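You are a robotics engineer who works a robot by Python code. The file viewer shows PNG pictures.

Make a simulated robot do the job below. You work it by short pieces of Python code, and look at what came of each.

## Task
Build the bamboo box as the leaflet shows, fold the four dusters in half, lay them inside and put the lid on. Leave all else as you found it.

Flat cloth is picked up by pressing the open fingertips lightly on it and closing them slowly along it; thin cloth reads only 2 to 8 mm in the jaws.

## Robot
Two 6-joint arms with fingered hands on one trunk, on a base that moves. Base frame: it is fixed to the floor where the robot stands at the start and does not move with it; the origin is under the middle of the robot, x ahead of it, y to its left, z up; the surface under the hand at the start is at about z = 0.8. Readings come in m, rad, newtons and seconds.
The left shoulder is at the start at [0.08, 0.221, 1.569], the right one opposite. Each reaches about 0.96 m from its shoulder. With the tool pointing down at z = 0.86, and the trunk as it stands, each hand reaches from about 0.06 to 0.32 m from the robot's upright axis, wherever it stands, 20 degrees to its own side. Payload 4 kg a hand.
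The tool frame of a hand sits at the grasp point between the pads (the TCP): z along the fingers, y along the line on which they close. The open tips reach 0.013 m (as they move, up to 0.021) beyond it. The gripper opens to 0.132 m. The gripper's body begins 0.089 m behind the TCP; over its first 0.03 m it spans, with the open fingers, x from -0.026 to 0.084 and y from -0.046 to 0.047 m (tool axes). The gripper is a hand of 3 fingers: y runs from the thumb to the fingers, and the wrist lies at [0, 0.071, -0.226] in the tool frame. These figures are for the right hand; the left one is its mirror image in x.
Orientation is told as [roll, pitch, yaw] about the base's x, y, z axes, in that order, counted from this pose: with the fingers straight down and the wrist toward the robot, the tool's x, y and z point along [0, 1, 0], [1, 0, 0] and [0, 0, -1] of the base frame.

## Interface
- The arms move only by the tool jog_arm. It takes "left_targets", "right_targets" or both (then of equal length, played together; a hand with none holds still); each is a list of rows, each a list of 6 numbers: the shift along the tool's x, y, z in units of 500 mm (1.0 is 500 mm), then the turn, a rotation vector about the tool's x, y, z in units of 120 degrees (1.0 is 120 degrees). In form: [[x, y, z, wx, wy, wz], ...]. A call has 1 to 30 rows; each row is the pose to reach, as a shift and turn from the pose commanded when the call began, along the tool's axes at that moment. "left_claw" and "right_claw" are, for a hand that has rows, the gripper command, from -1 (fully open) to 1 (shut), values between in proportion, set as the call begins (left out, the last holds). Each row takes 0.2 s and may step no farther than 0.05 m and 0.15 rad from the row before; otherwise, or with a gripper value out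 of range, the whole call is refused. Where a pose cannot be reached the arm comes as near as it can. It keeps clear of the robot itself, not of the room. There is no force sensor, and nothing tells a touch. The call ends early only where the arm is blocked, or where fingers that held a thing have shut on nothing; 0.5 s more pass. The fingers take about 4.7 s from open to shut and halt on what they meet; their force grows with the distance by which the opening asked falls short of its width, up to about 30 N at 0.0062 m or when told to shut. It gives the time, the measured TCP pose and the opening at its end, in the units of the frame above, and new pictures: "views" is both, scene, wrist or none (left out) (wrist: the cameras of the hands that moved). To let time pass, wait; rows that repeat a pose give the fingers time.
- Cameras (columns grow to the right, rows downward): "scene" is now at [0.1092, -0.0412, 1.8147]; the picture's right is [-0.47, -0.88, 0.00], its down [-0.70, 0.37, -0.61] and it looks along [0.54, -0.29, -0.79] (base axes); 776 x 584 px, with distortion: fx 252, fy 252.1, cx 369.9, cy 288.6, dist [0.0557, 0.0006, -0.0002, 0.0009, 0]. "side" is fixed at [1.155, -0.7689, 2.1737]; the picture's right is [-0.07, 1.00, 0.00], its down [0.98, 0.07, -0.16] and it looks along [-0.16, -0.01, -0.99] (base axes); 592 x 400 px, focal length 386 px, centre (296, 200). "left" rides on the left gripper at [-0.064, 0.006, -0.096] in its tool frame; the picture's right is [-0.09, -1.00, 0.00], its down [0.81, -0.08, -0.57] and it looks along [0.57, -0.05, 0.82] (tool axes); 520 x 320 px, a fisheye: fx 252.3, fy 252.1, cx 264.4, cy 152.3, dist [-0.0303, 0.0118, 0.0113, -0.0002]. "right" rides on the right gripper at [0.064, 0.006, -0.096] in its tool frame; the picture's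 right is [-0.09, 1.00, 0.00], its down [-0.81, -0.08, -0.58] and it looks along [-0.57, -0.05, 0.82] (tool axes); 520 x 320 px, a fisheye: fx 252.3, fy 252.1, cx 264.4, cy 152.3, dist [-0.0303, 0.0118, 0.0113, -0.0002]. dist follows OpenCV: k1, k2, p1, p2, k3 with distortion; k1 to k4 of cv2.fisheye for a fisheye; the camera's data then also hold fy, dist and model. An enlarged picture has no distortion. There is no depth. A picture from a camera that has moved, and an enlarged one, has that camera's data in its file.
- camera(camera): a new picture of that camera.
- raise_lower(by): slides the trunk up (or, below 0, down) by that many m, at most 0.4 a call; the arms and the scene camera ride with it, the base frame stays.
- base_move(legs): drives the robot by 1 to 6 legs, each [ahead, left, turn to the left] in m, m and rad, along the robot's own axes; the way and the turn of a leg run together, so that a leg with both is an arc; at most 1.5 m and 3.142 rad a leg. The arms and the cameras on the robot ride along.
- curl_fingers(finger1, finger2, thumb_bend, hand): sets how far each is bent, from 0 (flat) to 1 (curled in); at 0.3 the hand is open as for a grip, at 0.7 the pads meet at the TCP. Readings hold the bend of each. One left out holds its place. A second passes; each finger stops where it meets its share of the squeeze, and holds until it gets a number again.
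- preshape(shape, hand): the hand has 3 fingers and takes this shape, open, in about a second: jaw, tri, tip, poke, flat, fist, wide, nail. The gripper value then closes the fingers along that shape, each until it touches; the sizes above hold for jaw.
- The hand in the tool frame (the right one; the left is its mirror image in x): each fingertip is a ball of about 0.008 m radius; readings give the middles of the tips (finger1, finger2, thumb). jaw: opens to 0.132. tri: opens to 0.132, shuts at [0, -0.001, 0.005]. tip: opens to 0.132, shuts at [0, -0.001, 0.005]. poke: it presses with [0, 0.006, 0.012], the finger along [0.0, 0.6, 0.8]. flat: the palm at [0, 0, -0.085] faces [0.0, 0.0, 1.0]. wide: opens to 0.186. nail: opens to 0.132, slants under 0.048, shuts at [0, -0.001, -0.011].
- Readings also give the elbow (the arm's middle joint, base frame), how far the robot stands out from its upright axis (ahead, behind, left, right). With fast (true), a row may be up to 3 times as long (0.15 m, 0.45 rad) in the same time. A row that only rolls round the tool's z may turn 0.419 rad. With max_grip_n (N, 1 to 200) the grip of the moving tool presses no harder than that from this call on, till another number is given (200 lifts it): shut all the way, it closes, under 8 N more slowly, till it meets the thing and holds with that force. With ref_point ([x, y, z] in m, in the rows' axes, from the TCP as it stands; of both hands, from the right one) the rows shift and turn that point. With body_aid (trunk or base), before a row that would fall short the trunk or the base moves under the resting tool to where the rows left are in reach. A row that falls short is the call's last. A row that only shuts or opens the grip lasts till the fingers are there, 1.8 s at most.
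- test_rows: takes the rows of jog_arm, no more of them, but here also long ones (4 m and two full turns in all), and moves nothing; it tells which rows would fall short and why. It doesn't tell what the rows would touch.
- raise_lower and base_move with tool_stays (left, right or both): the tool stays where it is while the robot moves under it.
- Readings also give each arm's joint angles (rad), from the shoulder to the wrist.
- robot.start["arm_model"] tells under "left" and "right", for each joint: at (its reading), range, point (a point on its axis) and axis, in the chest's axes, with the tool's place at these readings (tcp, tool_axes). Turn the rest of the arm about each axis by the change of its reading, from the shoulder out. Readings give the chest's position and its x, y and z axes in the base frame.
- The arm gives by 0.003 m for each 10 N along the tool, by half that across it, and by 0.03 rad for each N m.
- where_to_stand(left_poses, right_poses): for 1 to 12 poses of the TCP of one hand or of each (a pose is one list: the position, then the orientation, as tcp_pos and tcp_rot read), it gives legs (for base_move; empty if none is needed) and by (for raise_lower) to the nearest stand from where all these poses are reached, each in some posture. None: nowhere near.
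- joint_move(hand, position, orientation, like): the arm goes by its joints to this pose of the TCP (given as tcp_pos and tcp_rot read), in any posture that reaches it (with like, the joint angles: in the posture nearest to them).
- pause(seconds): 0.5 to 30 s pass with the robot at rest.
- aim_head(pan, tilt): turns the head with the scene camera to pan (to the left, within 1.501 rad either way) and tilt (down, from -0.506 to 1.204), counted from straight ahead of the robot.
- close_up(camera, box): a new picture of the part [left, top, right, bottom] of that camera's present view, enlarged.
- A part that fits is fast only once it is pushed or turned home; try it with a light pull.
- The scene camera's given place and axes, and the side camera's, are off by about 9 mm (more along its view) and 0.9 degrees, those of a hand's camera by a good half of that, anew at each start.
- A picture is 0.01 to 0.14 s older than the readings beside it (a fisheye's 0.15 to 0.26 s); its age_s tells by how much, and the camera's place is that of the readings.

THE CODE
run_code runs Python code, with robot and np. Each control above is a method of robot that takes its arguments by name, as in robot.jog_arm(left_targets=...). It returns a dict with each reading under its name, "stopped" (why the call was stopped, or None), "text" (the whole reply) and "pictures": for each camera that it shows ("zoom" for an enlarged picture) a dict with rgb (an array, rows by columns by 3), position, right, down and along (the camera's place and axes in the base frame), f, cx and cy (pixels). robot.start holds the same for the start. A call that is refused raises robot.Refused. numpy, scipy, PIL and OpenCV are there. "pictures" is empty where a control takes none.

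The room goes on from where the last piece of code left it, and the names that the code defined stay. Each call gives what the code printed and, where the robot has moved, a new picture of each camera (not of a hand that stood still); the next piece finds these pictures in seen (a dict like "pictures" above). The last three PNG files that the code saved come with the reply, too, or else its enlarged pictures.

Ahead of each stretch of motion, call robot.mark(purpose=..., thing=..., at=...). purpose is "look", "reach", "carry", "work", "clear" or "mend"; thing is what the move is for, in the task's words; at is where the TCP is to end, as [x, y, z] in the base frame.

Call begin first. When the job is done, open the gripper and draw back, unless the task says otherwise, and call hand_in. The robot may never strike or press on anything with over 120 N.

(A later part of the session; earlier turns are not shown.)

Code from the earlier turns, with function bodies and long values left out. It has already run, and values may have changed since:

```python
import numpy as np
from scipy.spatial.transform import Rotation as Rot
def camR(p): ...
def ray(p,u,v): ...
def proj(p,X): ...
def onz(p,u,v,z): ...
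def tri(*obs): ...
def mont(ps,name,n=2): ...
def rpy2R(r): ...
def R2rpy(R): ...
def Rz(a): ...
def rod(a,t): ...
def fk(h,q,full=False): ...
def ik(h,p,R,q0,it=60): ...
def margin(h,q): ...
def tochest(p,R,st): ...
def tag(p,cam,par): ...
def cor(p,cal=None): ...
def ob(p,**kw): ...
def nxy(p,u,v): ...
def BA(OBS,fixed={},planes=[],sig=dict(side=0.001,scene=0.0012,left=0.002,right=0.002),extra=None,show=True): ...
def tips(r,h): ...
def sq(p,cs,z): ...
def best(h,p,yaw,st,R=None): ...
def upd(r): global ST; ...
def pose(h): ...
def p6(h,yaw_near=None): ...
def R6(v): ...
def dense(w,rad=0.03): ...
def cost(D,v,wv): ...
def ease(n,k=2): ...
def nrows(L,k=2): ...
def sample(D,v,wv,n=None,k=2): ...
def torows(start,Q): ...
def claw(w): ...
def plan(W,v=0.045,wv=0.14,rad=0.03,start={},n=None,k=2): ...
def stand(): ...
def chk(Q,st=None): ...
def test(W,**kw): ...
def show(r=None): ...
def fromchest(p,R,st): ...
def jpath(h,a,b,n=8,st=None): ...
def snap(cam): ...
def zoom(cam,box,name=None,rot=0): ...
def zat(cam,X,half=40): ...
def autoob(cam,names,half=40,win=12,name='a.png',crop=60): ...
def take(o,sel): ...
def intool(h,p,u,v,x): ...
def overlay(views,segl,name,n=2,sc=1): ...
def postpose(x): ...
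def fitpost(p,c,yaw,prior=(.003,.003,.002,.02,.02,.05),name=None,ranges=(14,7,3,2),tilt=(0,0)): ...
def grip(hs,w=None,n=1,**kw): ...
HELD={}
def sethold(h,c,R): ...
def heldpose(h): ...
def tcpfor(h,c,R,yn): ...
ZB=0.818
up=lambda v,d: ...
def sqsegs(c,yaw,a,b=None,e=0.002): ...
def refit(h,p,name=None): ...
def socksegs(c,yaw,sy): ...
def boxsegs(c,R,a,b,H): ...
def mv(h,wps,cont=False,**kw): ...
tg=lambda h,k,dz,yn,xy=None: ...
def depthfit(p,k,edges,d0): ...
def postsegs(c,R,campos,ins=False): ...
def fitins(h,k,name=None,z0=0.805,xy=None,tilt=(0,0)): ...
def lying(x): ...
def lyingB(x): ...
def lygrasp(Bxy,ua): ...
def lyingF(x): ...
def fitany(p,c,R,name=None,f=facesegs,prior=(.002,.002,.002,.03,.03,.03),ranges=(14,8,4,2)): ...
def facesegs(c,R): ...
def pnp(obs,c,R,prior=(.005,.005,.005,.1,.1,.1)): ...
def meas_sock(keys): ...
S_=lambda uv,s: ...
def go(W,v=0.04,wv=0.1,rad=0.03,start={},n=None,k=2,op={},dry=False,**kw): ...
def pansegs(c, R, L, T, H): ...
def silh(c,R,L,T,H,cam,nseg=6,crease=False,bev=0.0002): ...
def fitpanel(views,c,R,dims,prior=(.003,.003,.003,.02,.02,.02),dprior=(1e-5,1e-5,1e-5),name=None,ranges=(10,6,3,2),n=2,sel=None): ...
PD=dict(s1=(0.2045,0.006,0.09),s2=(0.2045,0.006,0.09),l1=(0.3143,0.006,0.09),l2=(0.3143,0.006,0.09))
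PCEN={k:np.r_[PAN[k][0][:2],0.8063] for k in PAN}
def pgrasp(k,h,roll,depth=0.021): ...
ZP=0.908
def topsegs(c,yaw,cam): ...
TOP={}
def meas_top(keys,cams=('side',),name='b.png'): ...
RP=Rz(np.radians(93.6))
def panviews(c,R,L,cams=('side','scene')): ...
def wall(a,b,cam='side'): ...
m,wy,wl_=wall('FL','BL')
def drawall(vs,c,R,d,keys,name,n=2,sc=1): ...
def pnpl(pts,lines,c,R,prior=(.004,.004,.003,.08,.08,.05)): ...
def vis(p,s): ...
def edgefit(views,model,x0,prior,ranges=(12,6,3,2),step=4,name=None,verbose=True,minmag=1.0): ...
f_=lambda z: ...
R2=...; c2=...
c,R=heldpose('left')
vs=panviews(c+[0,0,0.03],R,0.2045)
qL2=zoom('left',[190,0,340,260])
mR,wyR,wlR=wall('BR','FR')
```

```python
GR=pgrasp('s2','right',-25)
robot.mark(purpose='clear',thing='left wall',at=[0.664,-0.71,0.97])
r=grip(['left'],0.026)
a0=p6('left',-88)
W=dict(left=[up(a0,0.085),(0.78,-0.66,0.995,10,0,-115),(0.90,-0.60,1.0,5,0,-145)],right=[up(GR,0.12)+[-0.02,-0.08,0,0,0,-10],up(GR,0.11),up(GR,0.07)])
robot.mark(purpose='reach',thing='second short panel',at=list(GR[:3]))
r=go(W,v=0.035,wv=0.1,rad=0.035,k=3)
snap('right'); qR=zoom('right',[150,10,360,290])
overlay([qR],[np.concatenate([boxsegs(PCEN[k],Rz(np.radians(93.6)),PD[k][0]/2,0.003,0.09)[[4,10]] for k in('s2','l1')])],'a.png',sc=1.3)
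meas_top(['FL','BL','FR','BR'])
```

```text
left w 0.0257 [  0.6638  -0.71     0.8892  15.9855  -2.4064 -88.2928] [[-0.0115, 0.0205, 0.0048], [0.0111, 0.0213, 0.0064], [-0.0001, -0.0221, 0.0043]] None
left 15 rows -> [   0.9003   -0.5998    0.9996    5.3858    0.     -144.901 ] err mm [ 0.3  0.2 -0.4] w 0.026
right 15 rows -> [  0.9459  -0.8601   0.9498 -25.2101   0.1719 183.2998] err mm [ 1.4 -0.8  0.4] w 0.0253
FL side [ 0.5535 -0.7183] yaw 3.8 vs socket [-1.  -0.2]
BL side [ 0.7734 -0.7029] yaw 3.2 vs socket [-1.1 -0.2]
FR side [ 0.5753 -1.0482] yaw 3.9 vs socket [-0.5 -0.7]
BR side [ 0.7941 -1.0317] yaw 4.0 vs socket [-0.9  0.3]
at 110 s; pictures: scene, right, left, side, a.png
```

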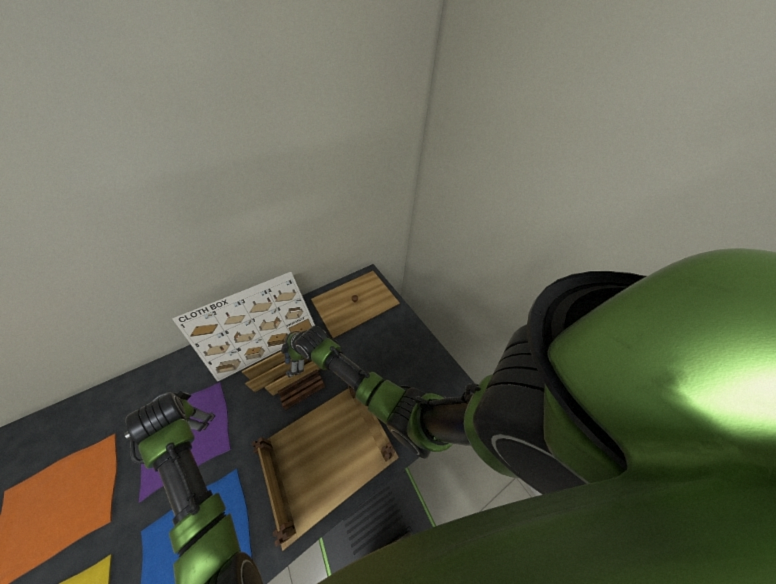

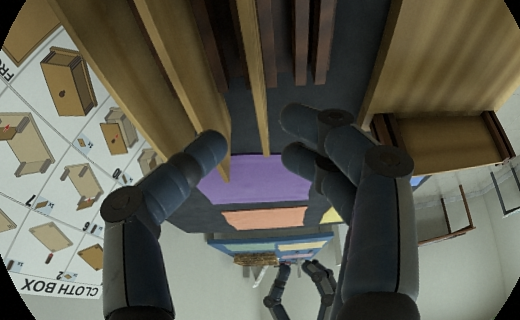

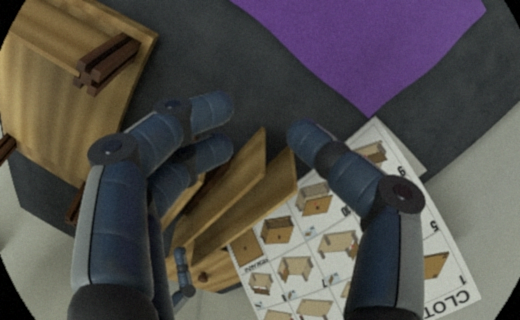

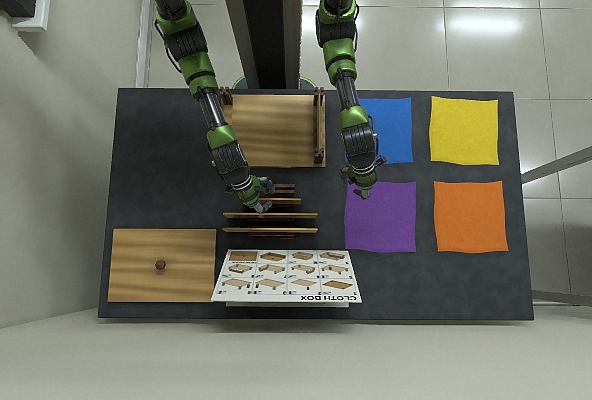

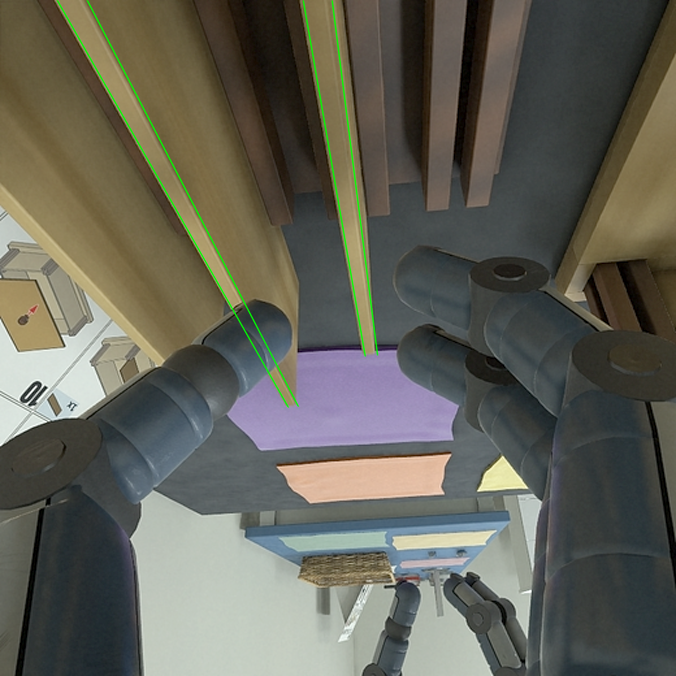

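```python
TOP['BR','side']=np.array([0.7953,-1.0336]); mR,wyR,wlR=wall('BR','FR')
r=mv('right',[up(GR,0.04),GR],v=0.018)
r=grip(['right'],max_grip_n=14)
snap('side');snap('scene'); vs=panviews(PCEN['s2'],RP,0.2045)
c,R,d=fitpanel([vs[0],vs[2]],PCEN['s2'],RP,PD['s2'],prior=(.001,.001,.001,.005,.005,.005),sel=lambda p,s:abs(s[:,0]).min()>0.07); sethold('right',c,R)
# expect the same swing about the finger line as in the left hand
dR=Rot.from_rotvec([np.radians(2.0),0,0]).as_matrix(); ct,Rt_=HELD['right']; pv=np.array([0,0,0.004]); HELD['right']=(pv+dR@(ct-pv),dR@Rt_)
print('bottom in tool',ct,HELD['right'][0])
T=tcpfor('right',(*mR,ZP+0.010),Rz(wyR),94); a0=p6('right',184); print(T)
W=dict(right=[up(a0,0.132),up(T,0.02),T])
Q=go(W,v=0.03,wv=0.1,rad=[0.025,0.015],k=3,dry=True)
```

```text
right 6 rows -> [  0.9443  -0.8597   0.8798 -24.8091  -0.1719 183.8155] err mm [-0.2 -0.4  0.4] w 0.0253
right w 0.0022 [   0.9441   -0.8598    0.8791  -24.6945   -0.2292 -176.1845] [[0.012, 0.0091, 0.0049], [-0.0118, 0.0089, 0.005], [-0.0003, -0.0095, 0.0037]] None
edgefit n 87 med |r| px 0.81 inl 0.68
panel c [ 0.9446 -0.8579  0.8059] yaw 93.54 slope -0.08 lean 0.24 dims [0.2045 0.006  0.09  ]
bottom in tool [ 0.0289 -0.001   0.0673] [ 0.0289 -0.0032  0.0672]
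[  0.6833  -1.0408   0.9912 -24.7987  -2.2885  94.8989]
right 23 margins 0.31 0.33 0.34 0.35 0.37 0.47 0.61 0.76 0.72 0.67 0.62 0.58 0.54 0.51 0.48 0.46 0.43 0.35 0.25 0.16 0.09 0.09 0.11 q [-1.02 -0.54  0.    2.13 -0.71 -1.9  -0.6 ]
every row is in reach
right fingertips at the last pose, as now bent (base frame): [[0.674, -1.032, 0.981], [0.695, -1.03, 0.991], [0.685, -1.049, 0.987]]
at 113 s; pictures: scene, right, side, 423_zoom.png, 424_zoom.png, 425_zoom.png
```

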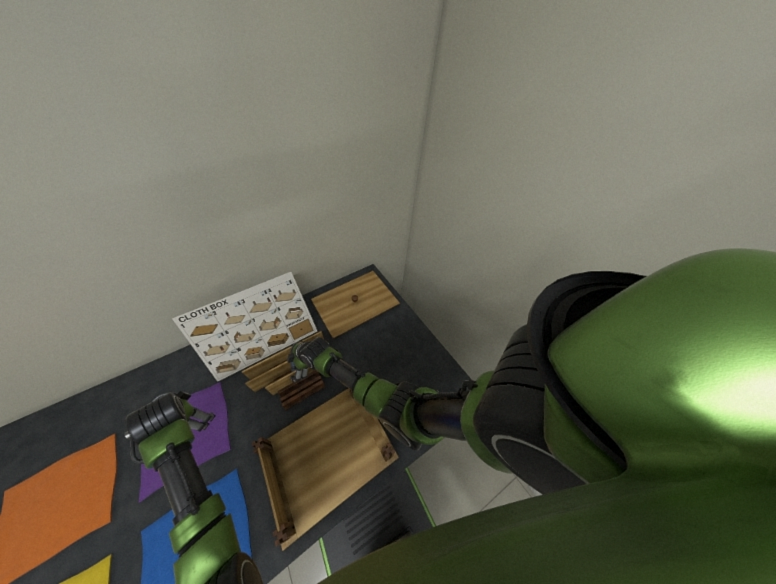

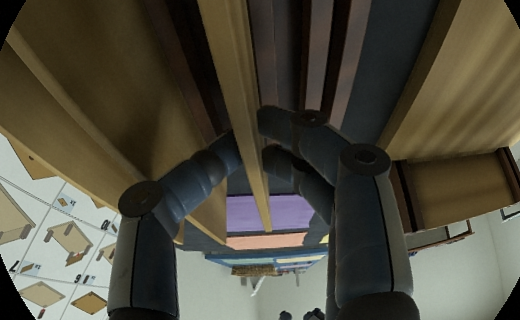

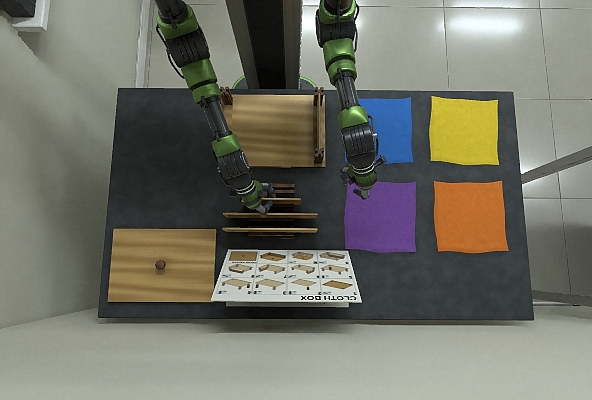

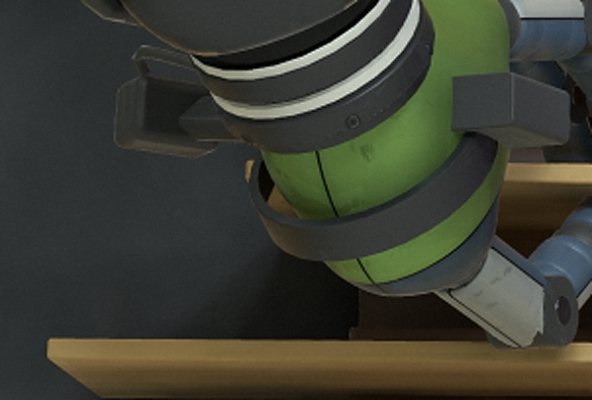

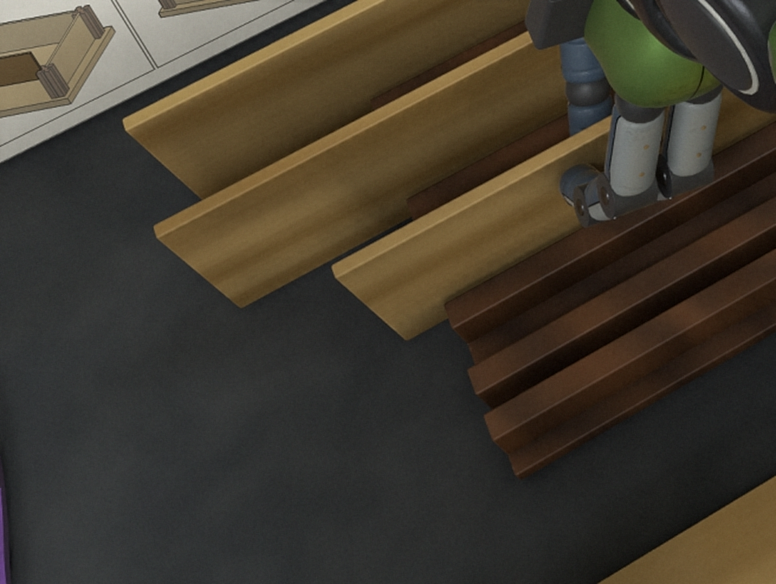

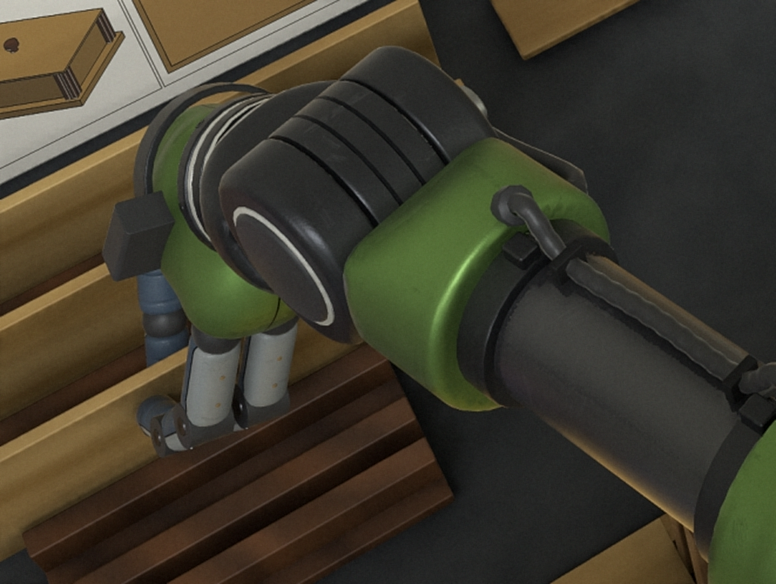

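```python
robot.mark(purpose='carry',thing='second short panel to the right side',at=list(T[:3]))
r=go(W,v=0.03,wv=0.1,rad=[0.025,0.015],k=3)
snap('right');snap('side');snap('scene')
c,R=heldpose('right')
vs=panviews(c-[0,0,0.01],R,0.2045); qR2=zoom('right',[180,0,330,260])
drawall([vs[0],qR2,vs[2],vs[3]],c,R,PD['s2'],['FR','BR'],'a.png')
```

```text
right 23 rows -> [  0.6832  -1.0411   0.9904 -25.0956  -2.2918  95.111 ] err mm [-0.1 -0.3 -0.8] w 0.002
at 119 s; pictures: scene, right, side, a.png
```

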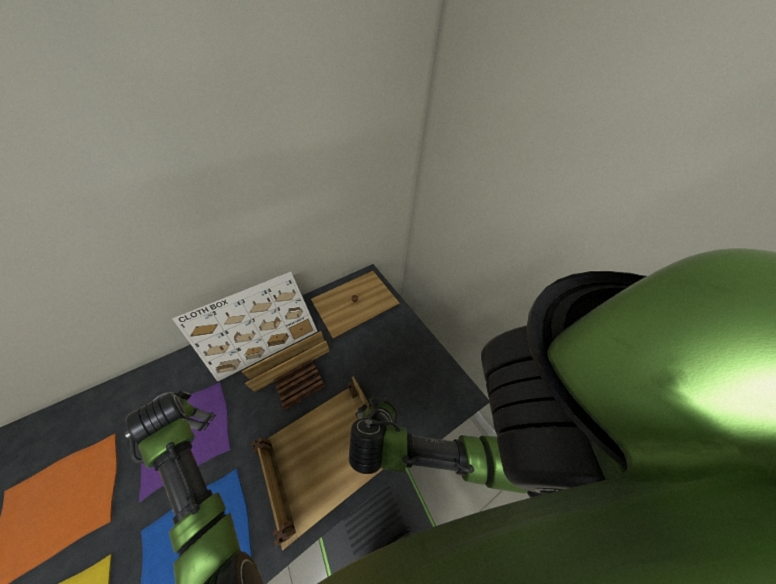

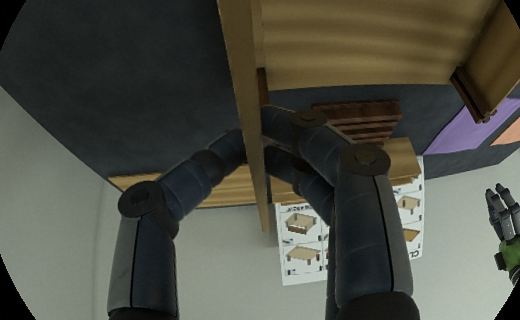

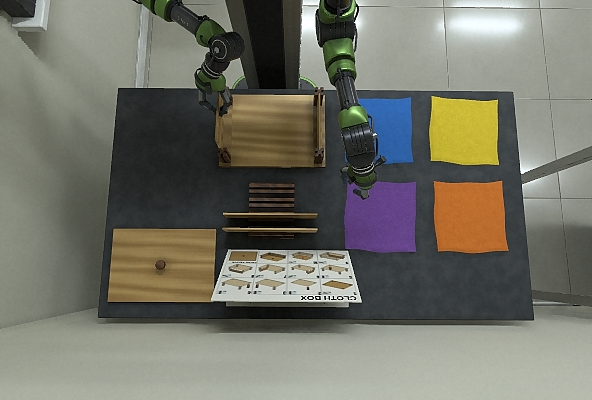

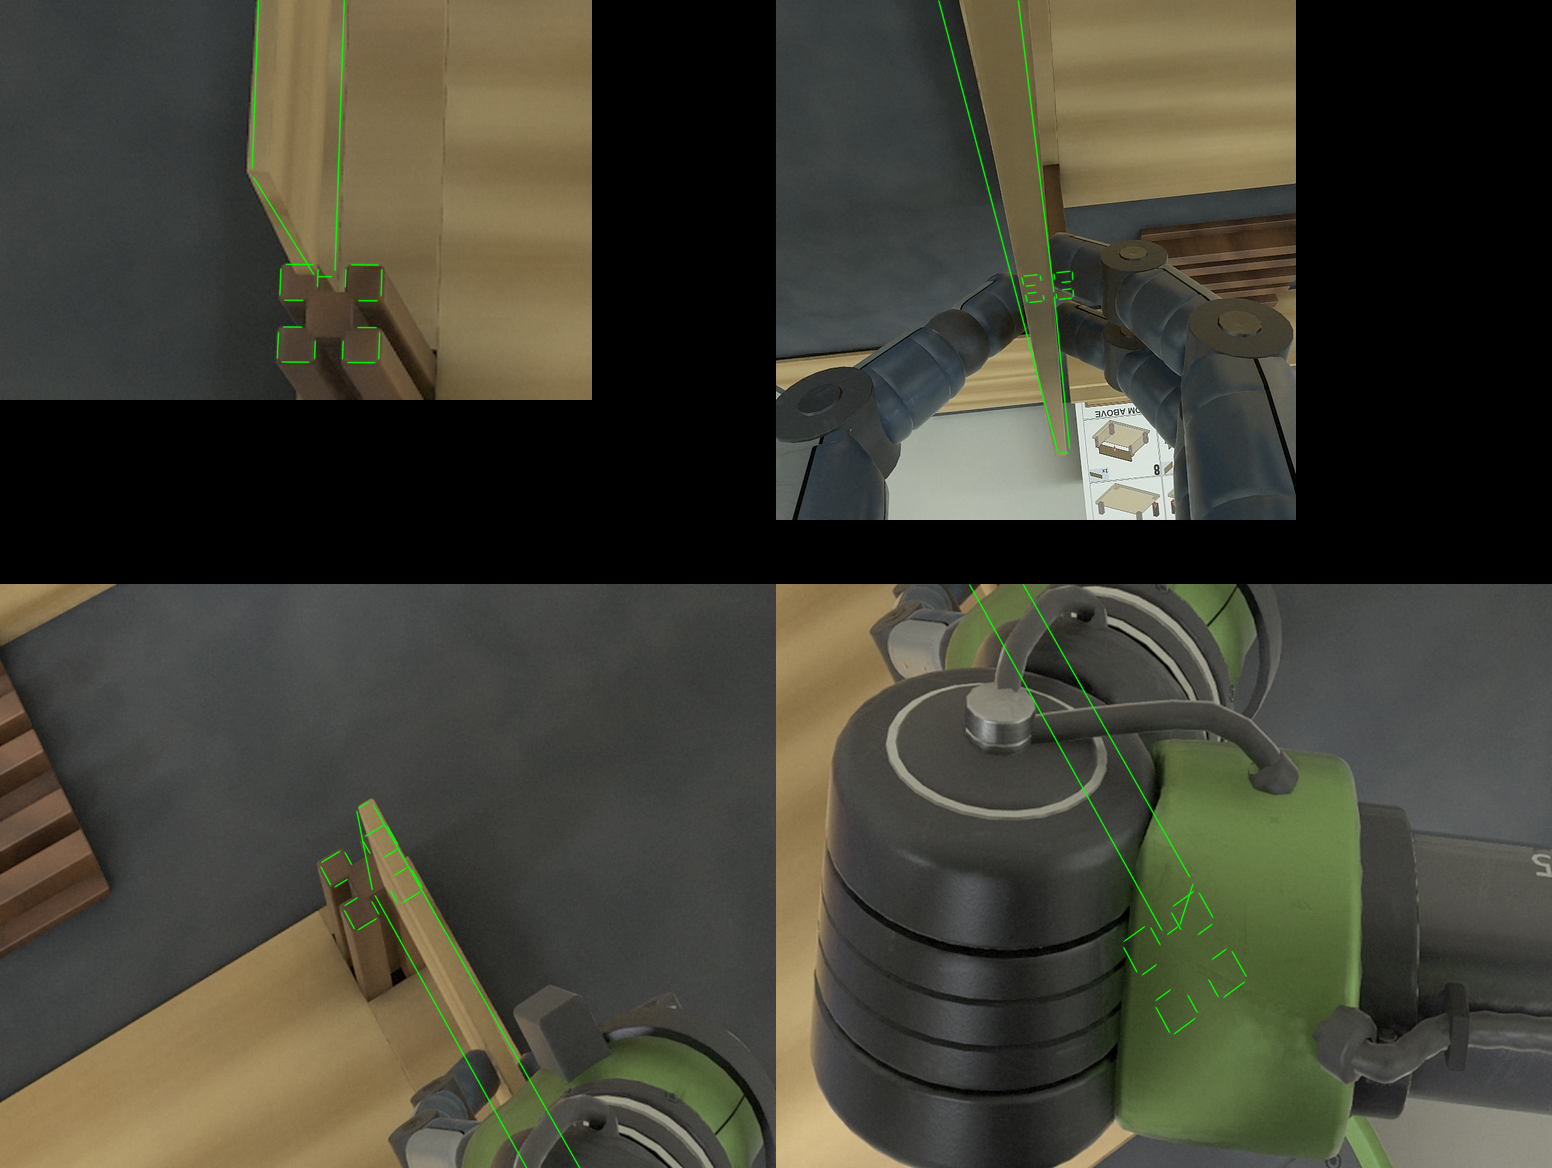

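```python
def swing(h,deg):
    dR=Rot.from_rotvec([np.radians(deg),0,0]).as_matrix(); ct,Rt_=HELD[h]; pv=np.array([0,0,0.004]); P,Rt=pose(h)
    return P+Rt@(pv+dR@(ct-pv)),Rt@dR@Rt_
c1,R1=swing('right',2.6)
def visR(p,s):
    if p['cam']=='right': return s[:,2].min()>0.08 and s[:,0].min()>-0.05
    if p['cam']=='side': return s[:,0].min()>0.015
    return s[:,0].min()>0.015
va=zat('side',c1+R1@[0.065,0,0.04],19); vb=zat('scene',c1+R1@[0.07,0,0.04],26)
c2,R2,d=fitpanel([va,qR2,vb],c1,R1,(0.2045,0.0062,0.09),prior=(.002,.002,.001,.02,.02,.02),ranges=(8,5,3,2),name='a.png',sel=visR)
```

```text
edgefit n 303 med |r| px 0.56 inl 0.80
panel c [ 0.686  -1.0442  0.918 ] yaw 3.13 slope 0.50 lean 2.43 dims [0.2045 0.0062 0.09  ]
at 119 s; pictures: a.png
```

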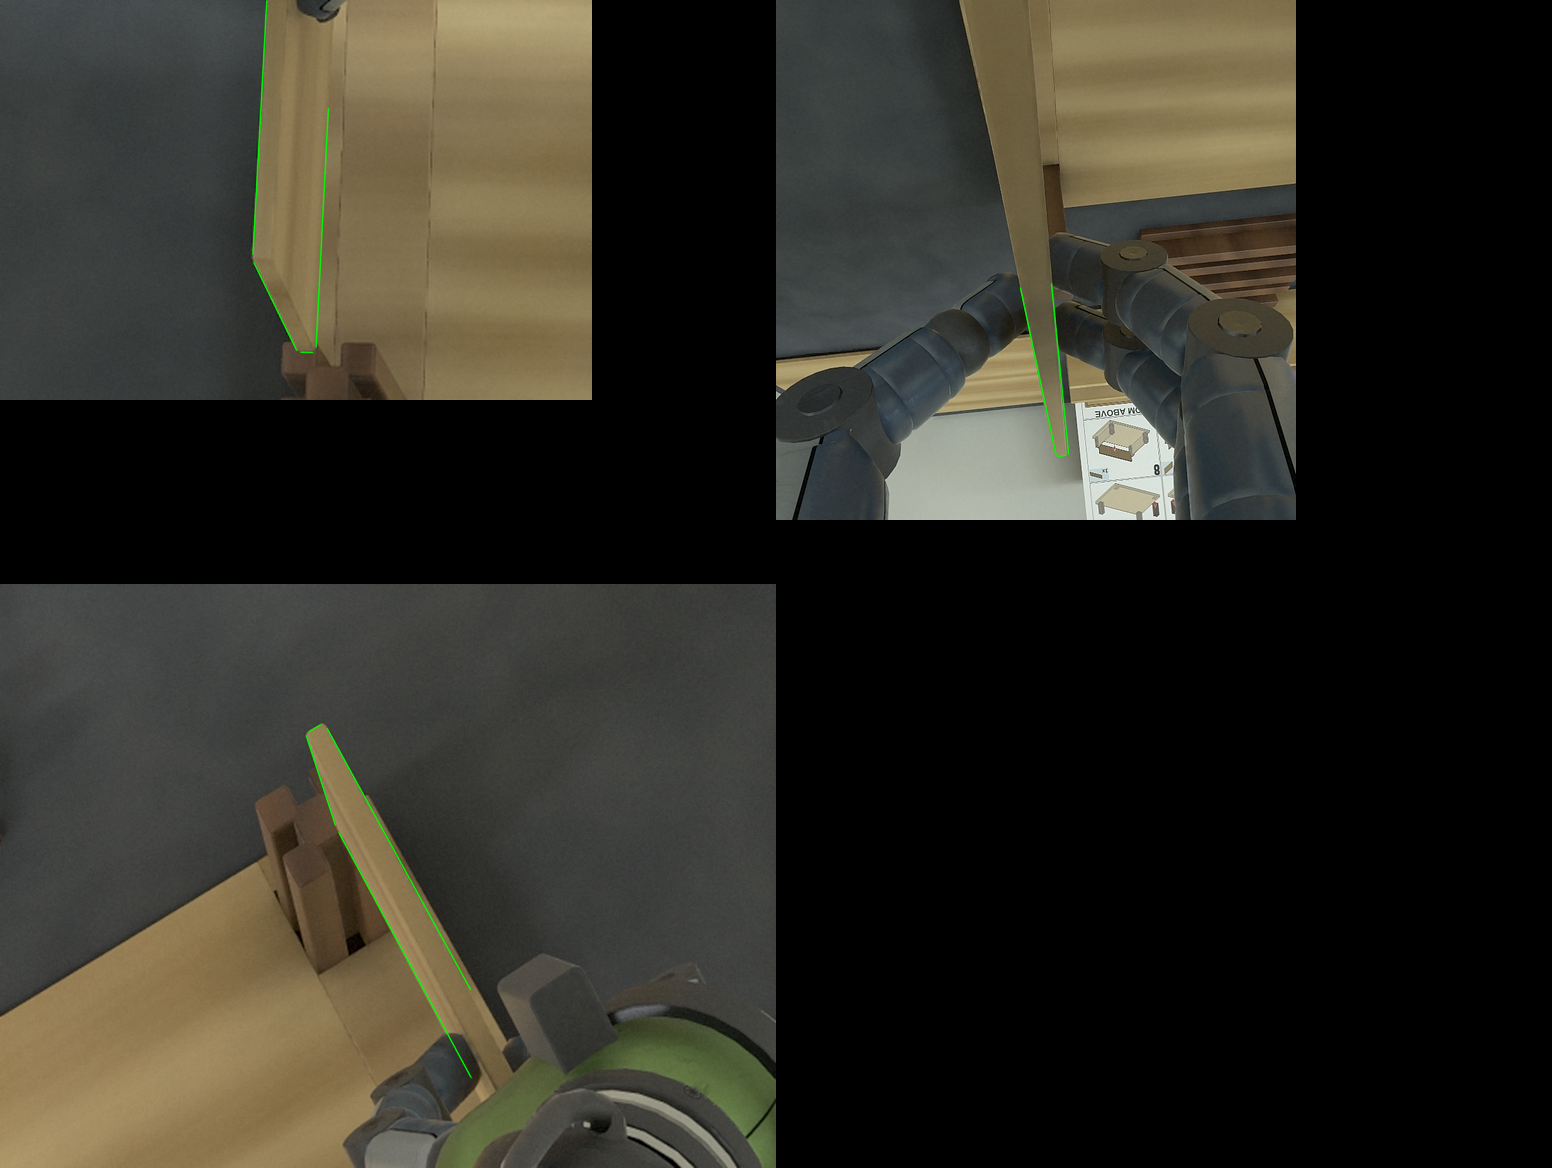

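```python
def fitheld(h,views,c,R,L,sel,xr,name=None,ranges=(6,4,3,2),prior=(.002,.002,.001,.02,.02,.02),T=0.0062):
    cams=[cor(p)['position'] for p in views]; base=[]
    for p,cp in zip(views,cams):
        if p['cam']==h:
            t=np.linspace(*xr,9); b=np.array([[(a,s*(T/2-0.0002),0.0897),(b_,s*(T/2-0.0002),0.0897)] for a,b_ in zip(t[:-1],t[1:]) for s in(1,-1)])
            e=np.sign(xr[1])*(L/2-0.0003); b=np.concatenate([b,[[(e,-0.002,0.0897),(e,0.002,0.0897)]]])
        else:
            b=silh(c,R,L,T,0.09,cp,nseg=10); b=b[[bool(sel(p,s)) for s in b]]
        base.append(b)
    ps=lambda x:(c+x[:3],Rot.from_rotvec(x[3:6]).as_matrix()@R)
    model=lambda x:[b@ps(x)[1].T+ps(x)[0] for b in base]
    x=edgefit(views,model,np.zeros(6),prior,ranges=ranges)
    if name: overlay(views,model(x),name)
    cc,RR=ps(x); print('panel c',cc,'yaw %.2f'%np.degrees(np.arctan2(RR[1,0],RR[0,0])),'slope %.2f'%np.degrees(RR[2,0]),'lean %.2f'%np.degrees(-RR[2,1]),'ends',cc+RR@[L/2,0,0],cc-RR@[L/2,0,0])
    return cc,RR
c2,R2=fitheld('right',[va,qR2,vb],c2,R2,0.2045,visR,(-0.065,0.098))
sethold('right',c2,R2)
T=tcpfor('right',(*mR,ZP+0.004),Rz(wyR),94); print(T)
robot.mark(purpose='work',thing='slide second short panel into the right grooves',at=list(T[:3]-[0,0,0.094]))
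r=mv('right',[T],v=0.005,wv=0.03)
snap('right');snap('side');snap('scene'); c,R=heldpose('right')
va=zat('side',c+R@[0.07,0,0.025],19); vb=zat('scene',c+R@[0.07,0,0.04],26); qR2=zoom('right',[180,0,330,260])
c2,R2=fitheld('right',[va,qR2,vb],c,R,0.2045,visR,(-0.065,0.098),name='a.png'); print(mR,np.degrees(wyR),TOP['BR','side'],TOP['FR','side'])
```

```text
edgefit n 338 med |r| px 0.58 inl 0.82
panel c [ 0.6858 -1.0442  0.9185] yaw 3.09 slope 0.35 lean 2.45 ends [ 0.7879 -1.0387  0.9192] [ 0.5837 -1.0497  0.9179]
[  0.6833  -1.0409   0.9839 -24.8355  -4.7556  95.8049]
right 4 rows -> [  0.6835  -1.0409   0.9835 -24.6945  -4.6983  95.6267] err mm [ 0.2 -0.  -0.4] w 0.002
edgefit n 347 med |r| px 0.47 inl 0.86
panel c [ 0.6852 -1.0411  0.9118] yaw 3.57 slope -0.23 lean 0.11 ends [ 0.7872 -1.0347  0.9114] [ 0.5831 -1.0475  0.9122]
[ 0.6853 -1.0409] 3.78836965068173 [ 0.7953 -1.0336] [ 0.5753 -1.0482]
at 120 s; pictures: scene, right, side, a.png
```

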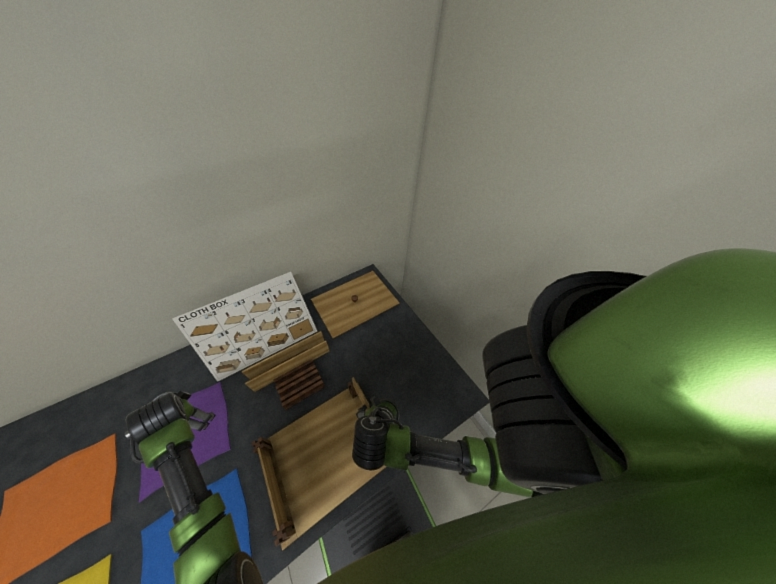

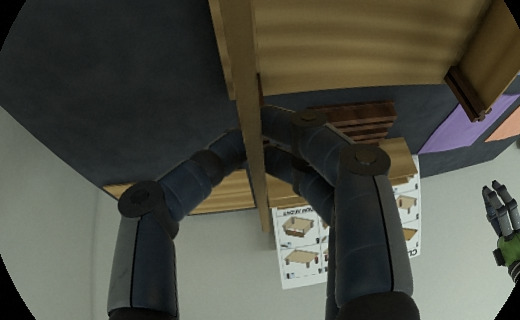

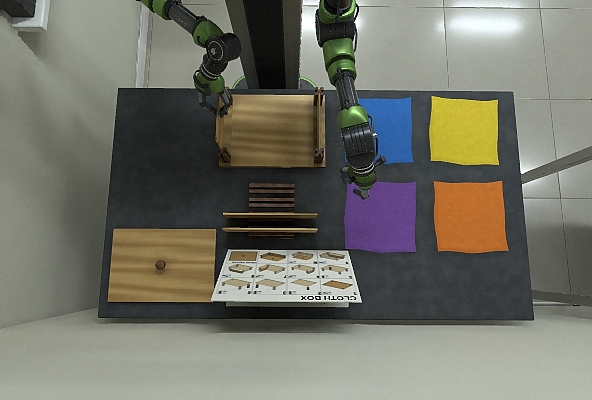

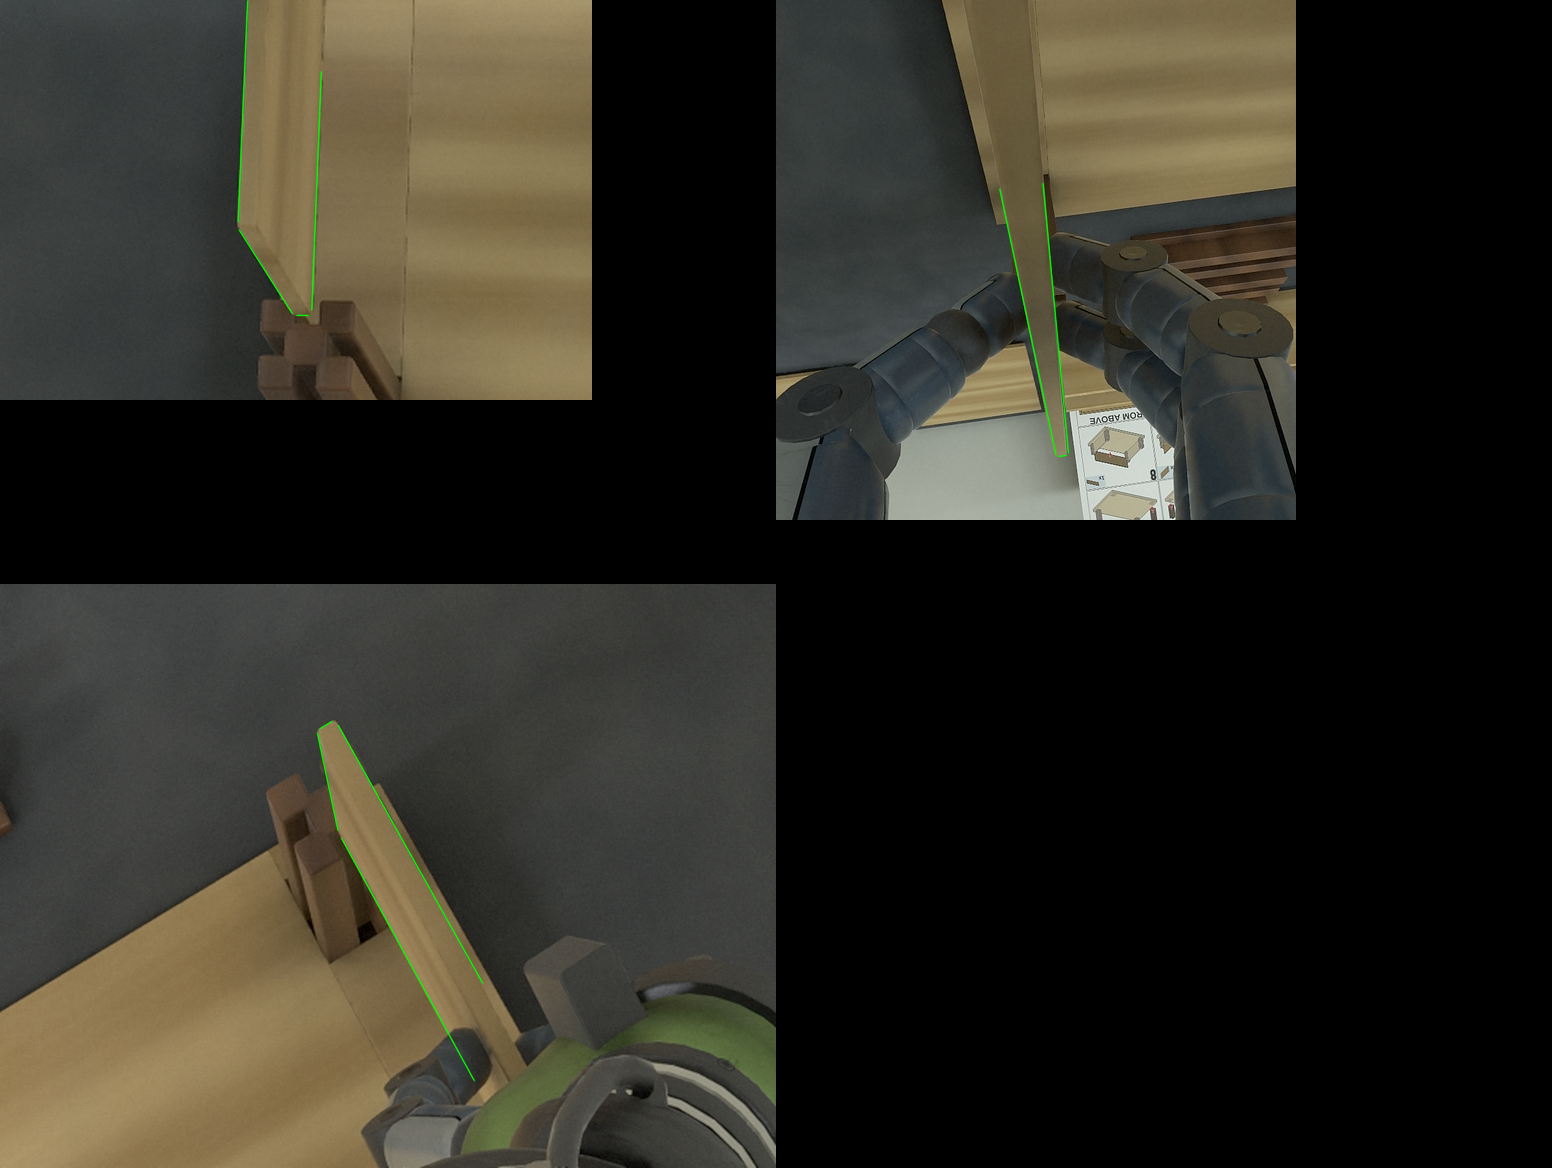

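```python
sethold('right',c2,R2)
f_=lambda z:tcpfor('right',(*mR,z),Rz(wyR),94)
r=mv('right',[f_(ZP+0.002),f_(ZP-0.010)],v=0.004,rad=0.001)
snap('right');snap('side');snap('scene'); c,R=heldpose('right')
va=zat('side',c+R@[0.07,0,0.025],19); vb=zat('scene',c+R@[0.07,0,0.04],26); qR2=zoom('right',[180,0,330,260])
c2,R2=fitheld('right',[va,qR2,vb],c,R,0.2045,lambda p,s:visR(p,s) and (s[:,2].max()>0.05 or s[:,0].max()<0.085),(-0.07,0.098),name='a.png'); print(c)
```

```text
right 6 rows -> [  0.683   -1.0404   0.9692 -24.9237  -5.0993  95.6267] err mm [-0.3  0.4 -0.5] w 0.0022
edgefit n 299 med |r| px 0.52 inl 0.83
panel c [ 0.6847 -1.0403  0.8978] yaw 3.88 slope -0.22 lean -0.11 ends [ 0.7867 -1.0334  0.8974] [ 0.5827 -1.0472  0.8982]
[ 0.6849 -1.0401  0.8975]
at 122 s; pictures: scene, right, side, a.png
```

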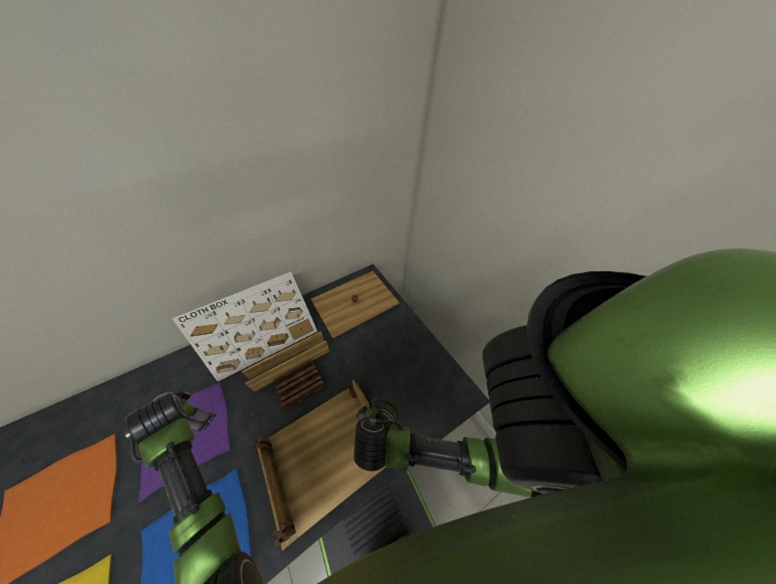

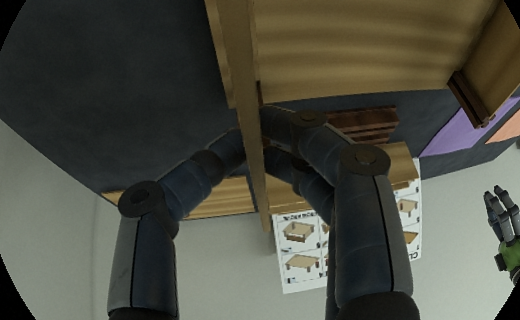

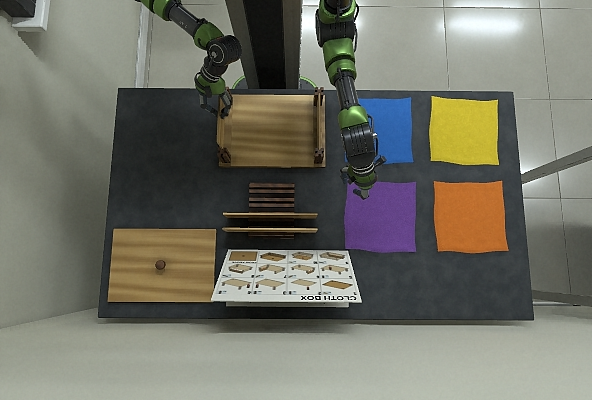

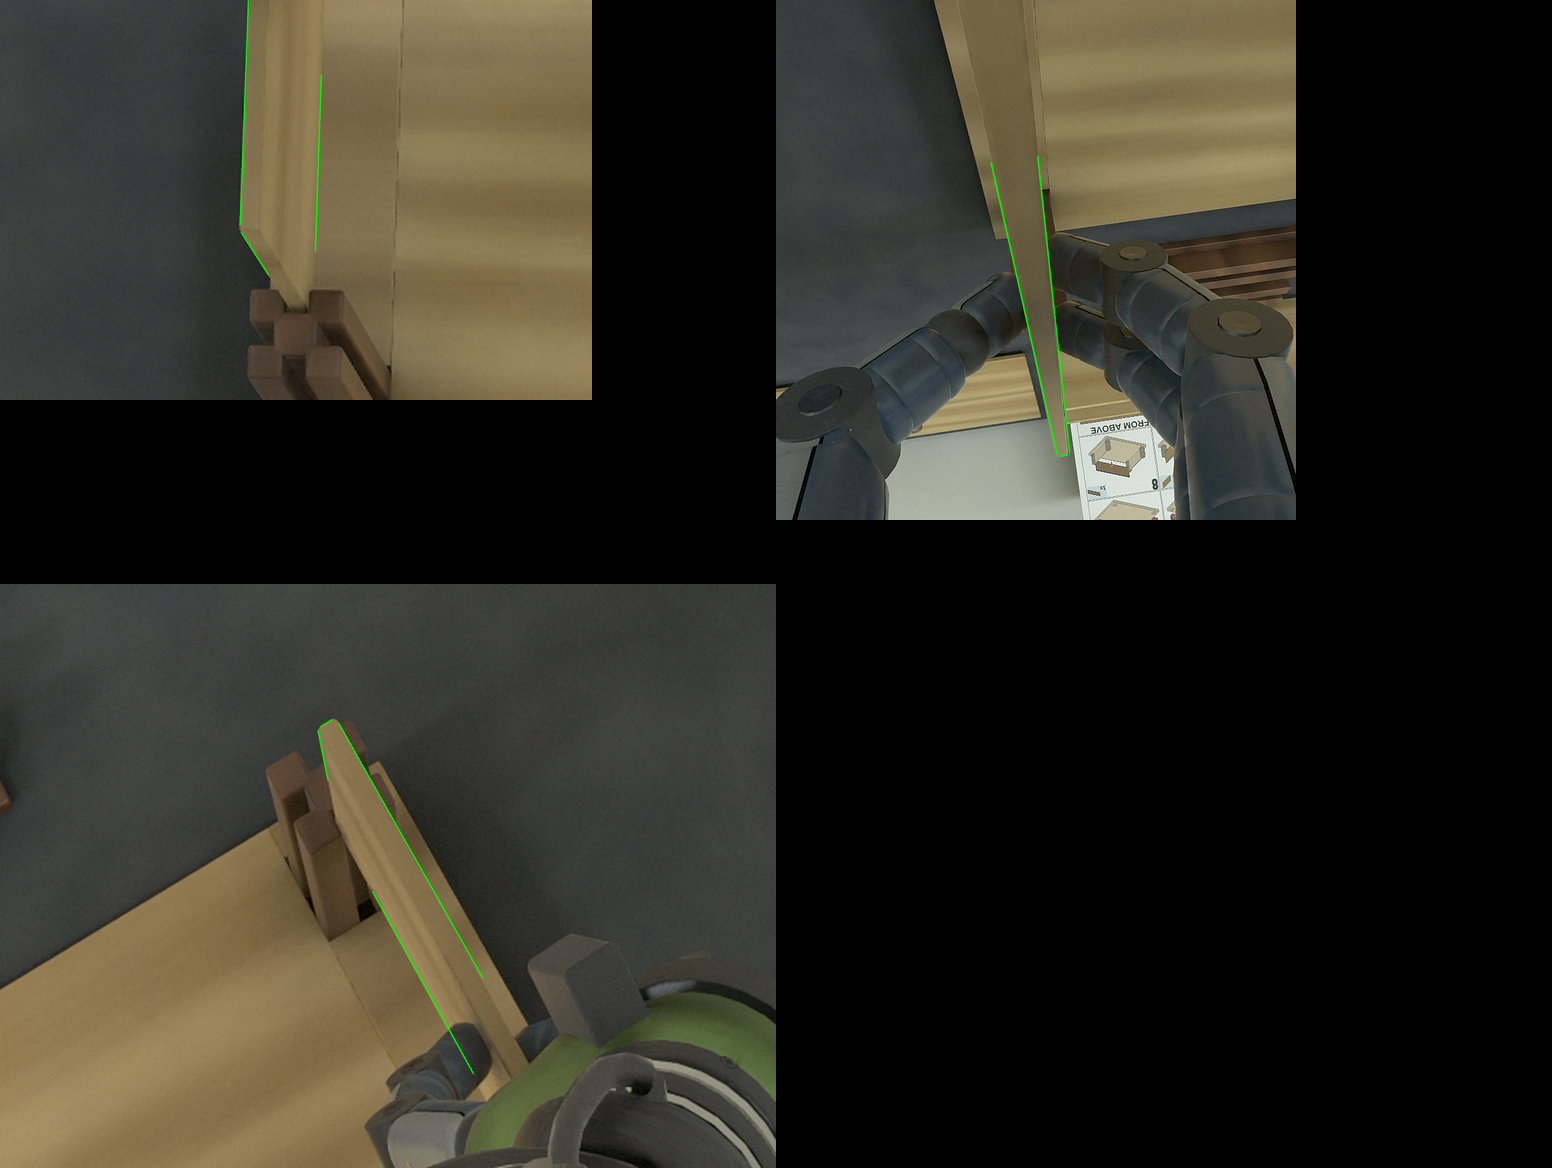

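```python
r=mv('right',[f_(ZB-0.002)],cont=True,v=0.011,k=3); print(heldpose('right')[0])
for h,k,rolls,xy in(('left','l1',(0,8),(0.784,-0.868)),('right','l2',(-10,-15,-20),(0.565,-0.883)),('left','l2',(0,8),(0.565,-0.883))):
    for roll in rolls:
        G=pgrasp(k,h,roll); print(h,k,roll,[round(float(best(h,v[:3],v[5],stand(),R6(v))[0]),2) for v in(G,up(G,.13),np.r_[xy,1.01,G[3:]],np.r_[xy,0.89,G[3:]])])
snap('right'); zoom('right',[180,0,330,260],'a.png')
```

```text
right 11 rows -> [  0.6831  -1.0394   0.8901 -24.981   -5.0993  95.6267] err mm [-0.2  1.4  2.4] w 0.0022
[ 0.6851 -1.0391  0.8184]
left l1 0 [0.48, 0.31, 0.52, 0.78]
left l1 8 [0.37, 0.28, 0.48, 0.72]
right l2 -10 [0.27, 0.38, 0.34, 0.34]
right l2 -15 [0.38, 0.35, 0.35, 0.35]
right l2 -20 [0.23, 0.31, 0.35, 0.36]
left l2 0 [0.48, 0.29, 0.31, 0.33]
left l2 8 [0.34, 0.25, 0.29, 0.32]
at 125 s; pictures: scene, right, side, a.png
```

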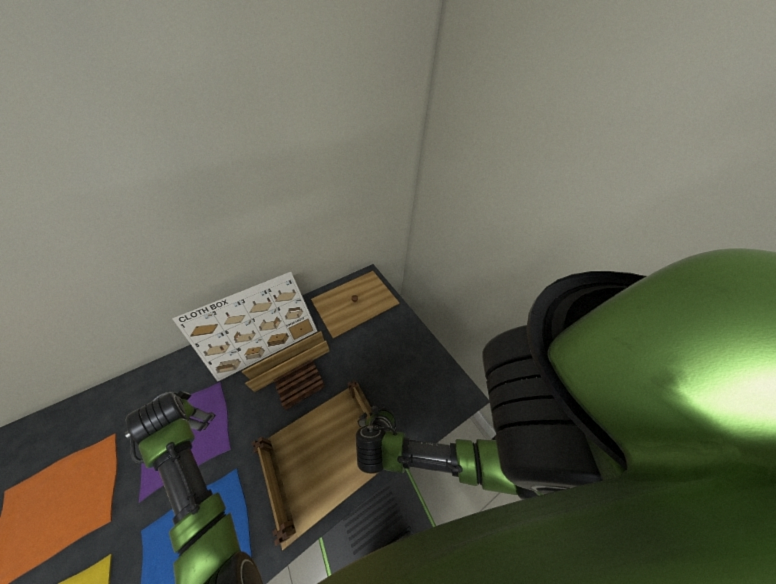

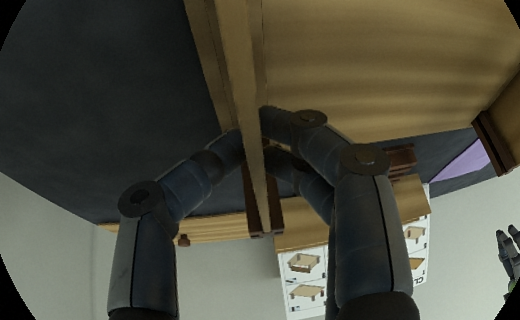

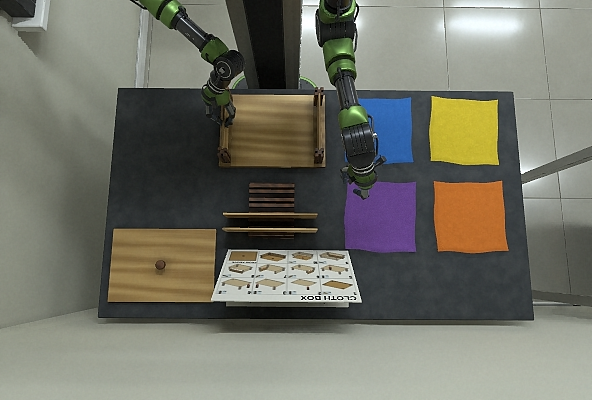

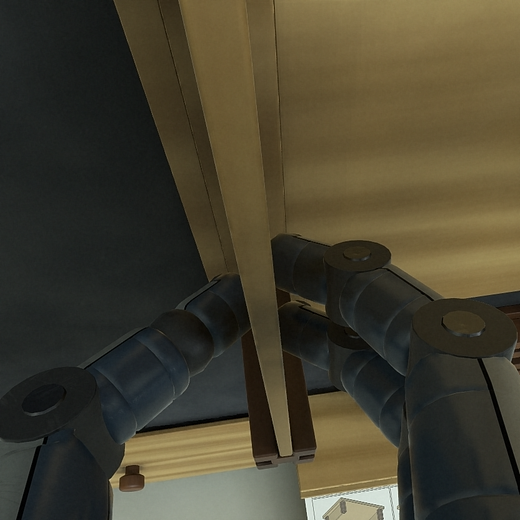

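```python
GL=pgrasp('l1','left',0); GR=pgrasp('l2','right',-15)
robot.mark(purpose='clear',thing='right wall',at=[0.683,-1.04,0.97])
r=grip(['right'],0.026)
a0=p6('right',95)
W=dict(left=[up(GL,0.12)+[-0.02,0.08,0,0,0,10],up(GL,0.11),up(GL,0.07)],right=[up(a0,0.085),(0.80,-1.10,0.99,-20,-2,120),(0.93,-1.19,1.0,-15,0,148)])
robot.mark(purpose='reach',thing='first long panel',at=list(GL[:3]))
r=go(W,v=0.035,wv=0.1,rad=0.035,k=3)
snap('left'); qL=zoom('left',[160,10,370,290])
overlay([qL],[np.concatenate([boxsegs(PCEN[k],Rz(np.radians(93.6)),PD[k][0]/2,0.003,0.09)[[4,10]] for k in('l2','l1')])],'a.png',sc=1.3)
meas_top(['BL','BR','FL','FR'],name='c.png')
```

```text
right w 0.0251 [  0.6836  -1.0401   0.8877 -24.981   -5.0993  95.6267] [[0.0117, 0.0206, 0.0048], [-0.0119, 0.0205, 0.0048], [-0.0002, -0.0216, 0.0033]] None
left 15 rows -> [   0.9939   -0.8536    0.9488    0.1146   -0.1719 -176.4137] err mm [-0.4  0.7 -1. ] w 0.026
right 15 rows -> [  0.9295  -1.1895   1.0004 -15.0688   0.1146 147.8231] err mm [-0.5  0.5  0.4] w 0.0253
BL side [ 0.7734 -0.7029] yaw 3.1 vs socket [-1.1 -0.2]
BR side [ 0.7951 -1.0332] yaw 2.8 vs socket [ 0.1 -1.2]
FL side [ 0.5535 -0.7181] yaw 3.7 vs socket [-1. -0.]
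FR side [ 0.5753 -1.0476] yaw 4.7 vs socket [-0.6 -0.1]
at 131 s; pictures: scene, right, left, side, a.png
```

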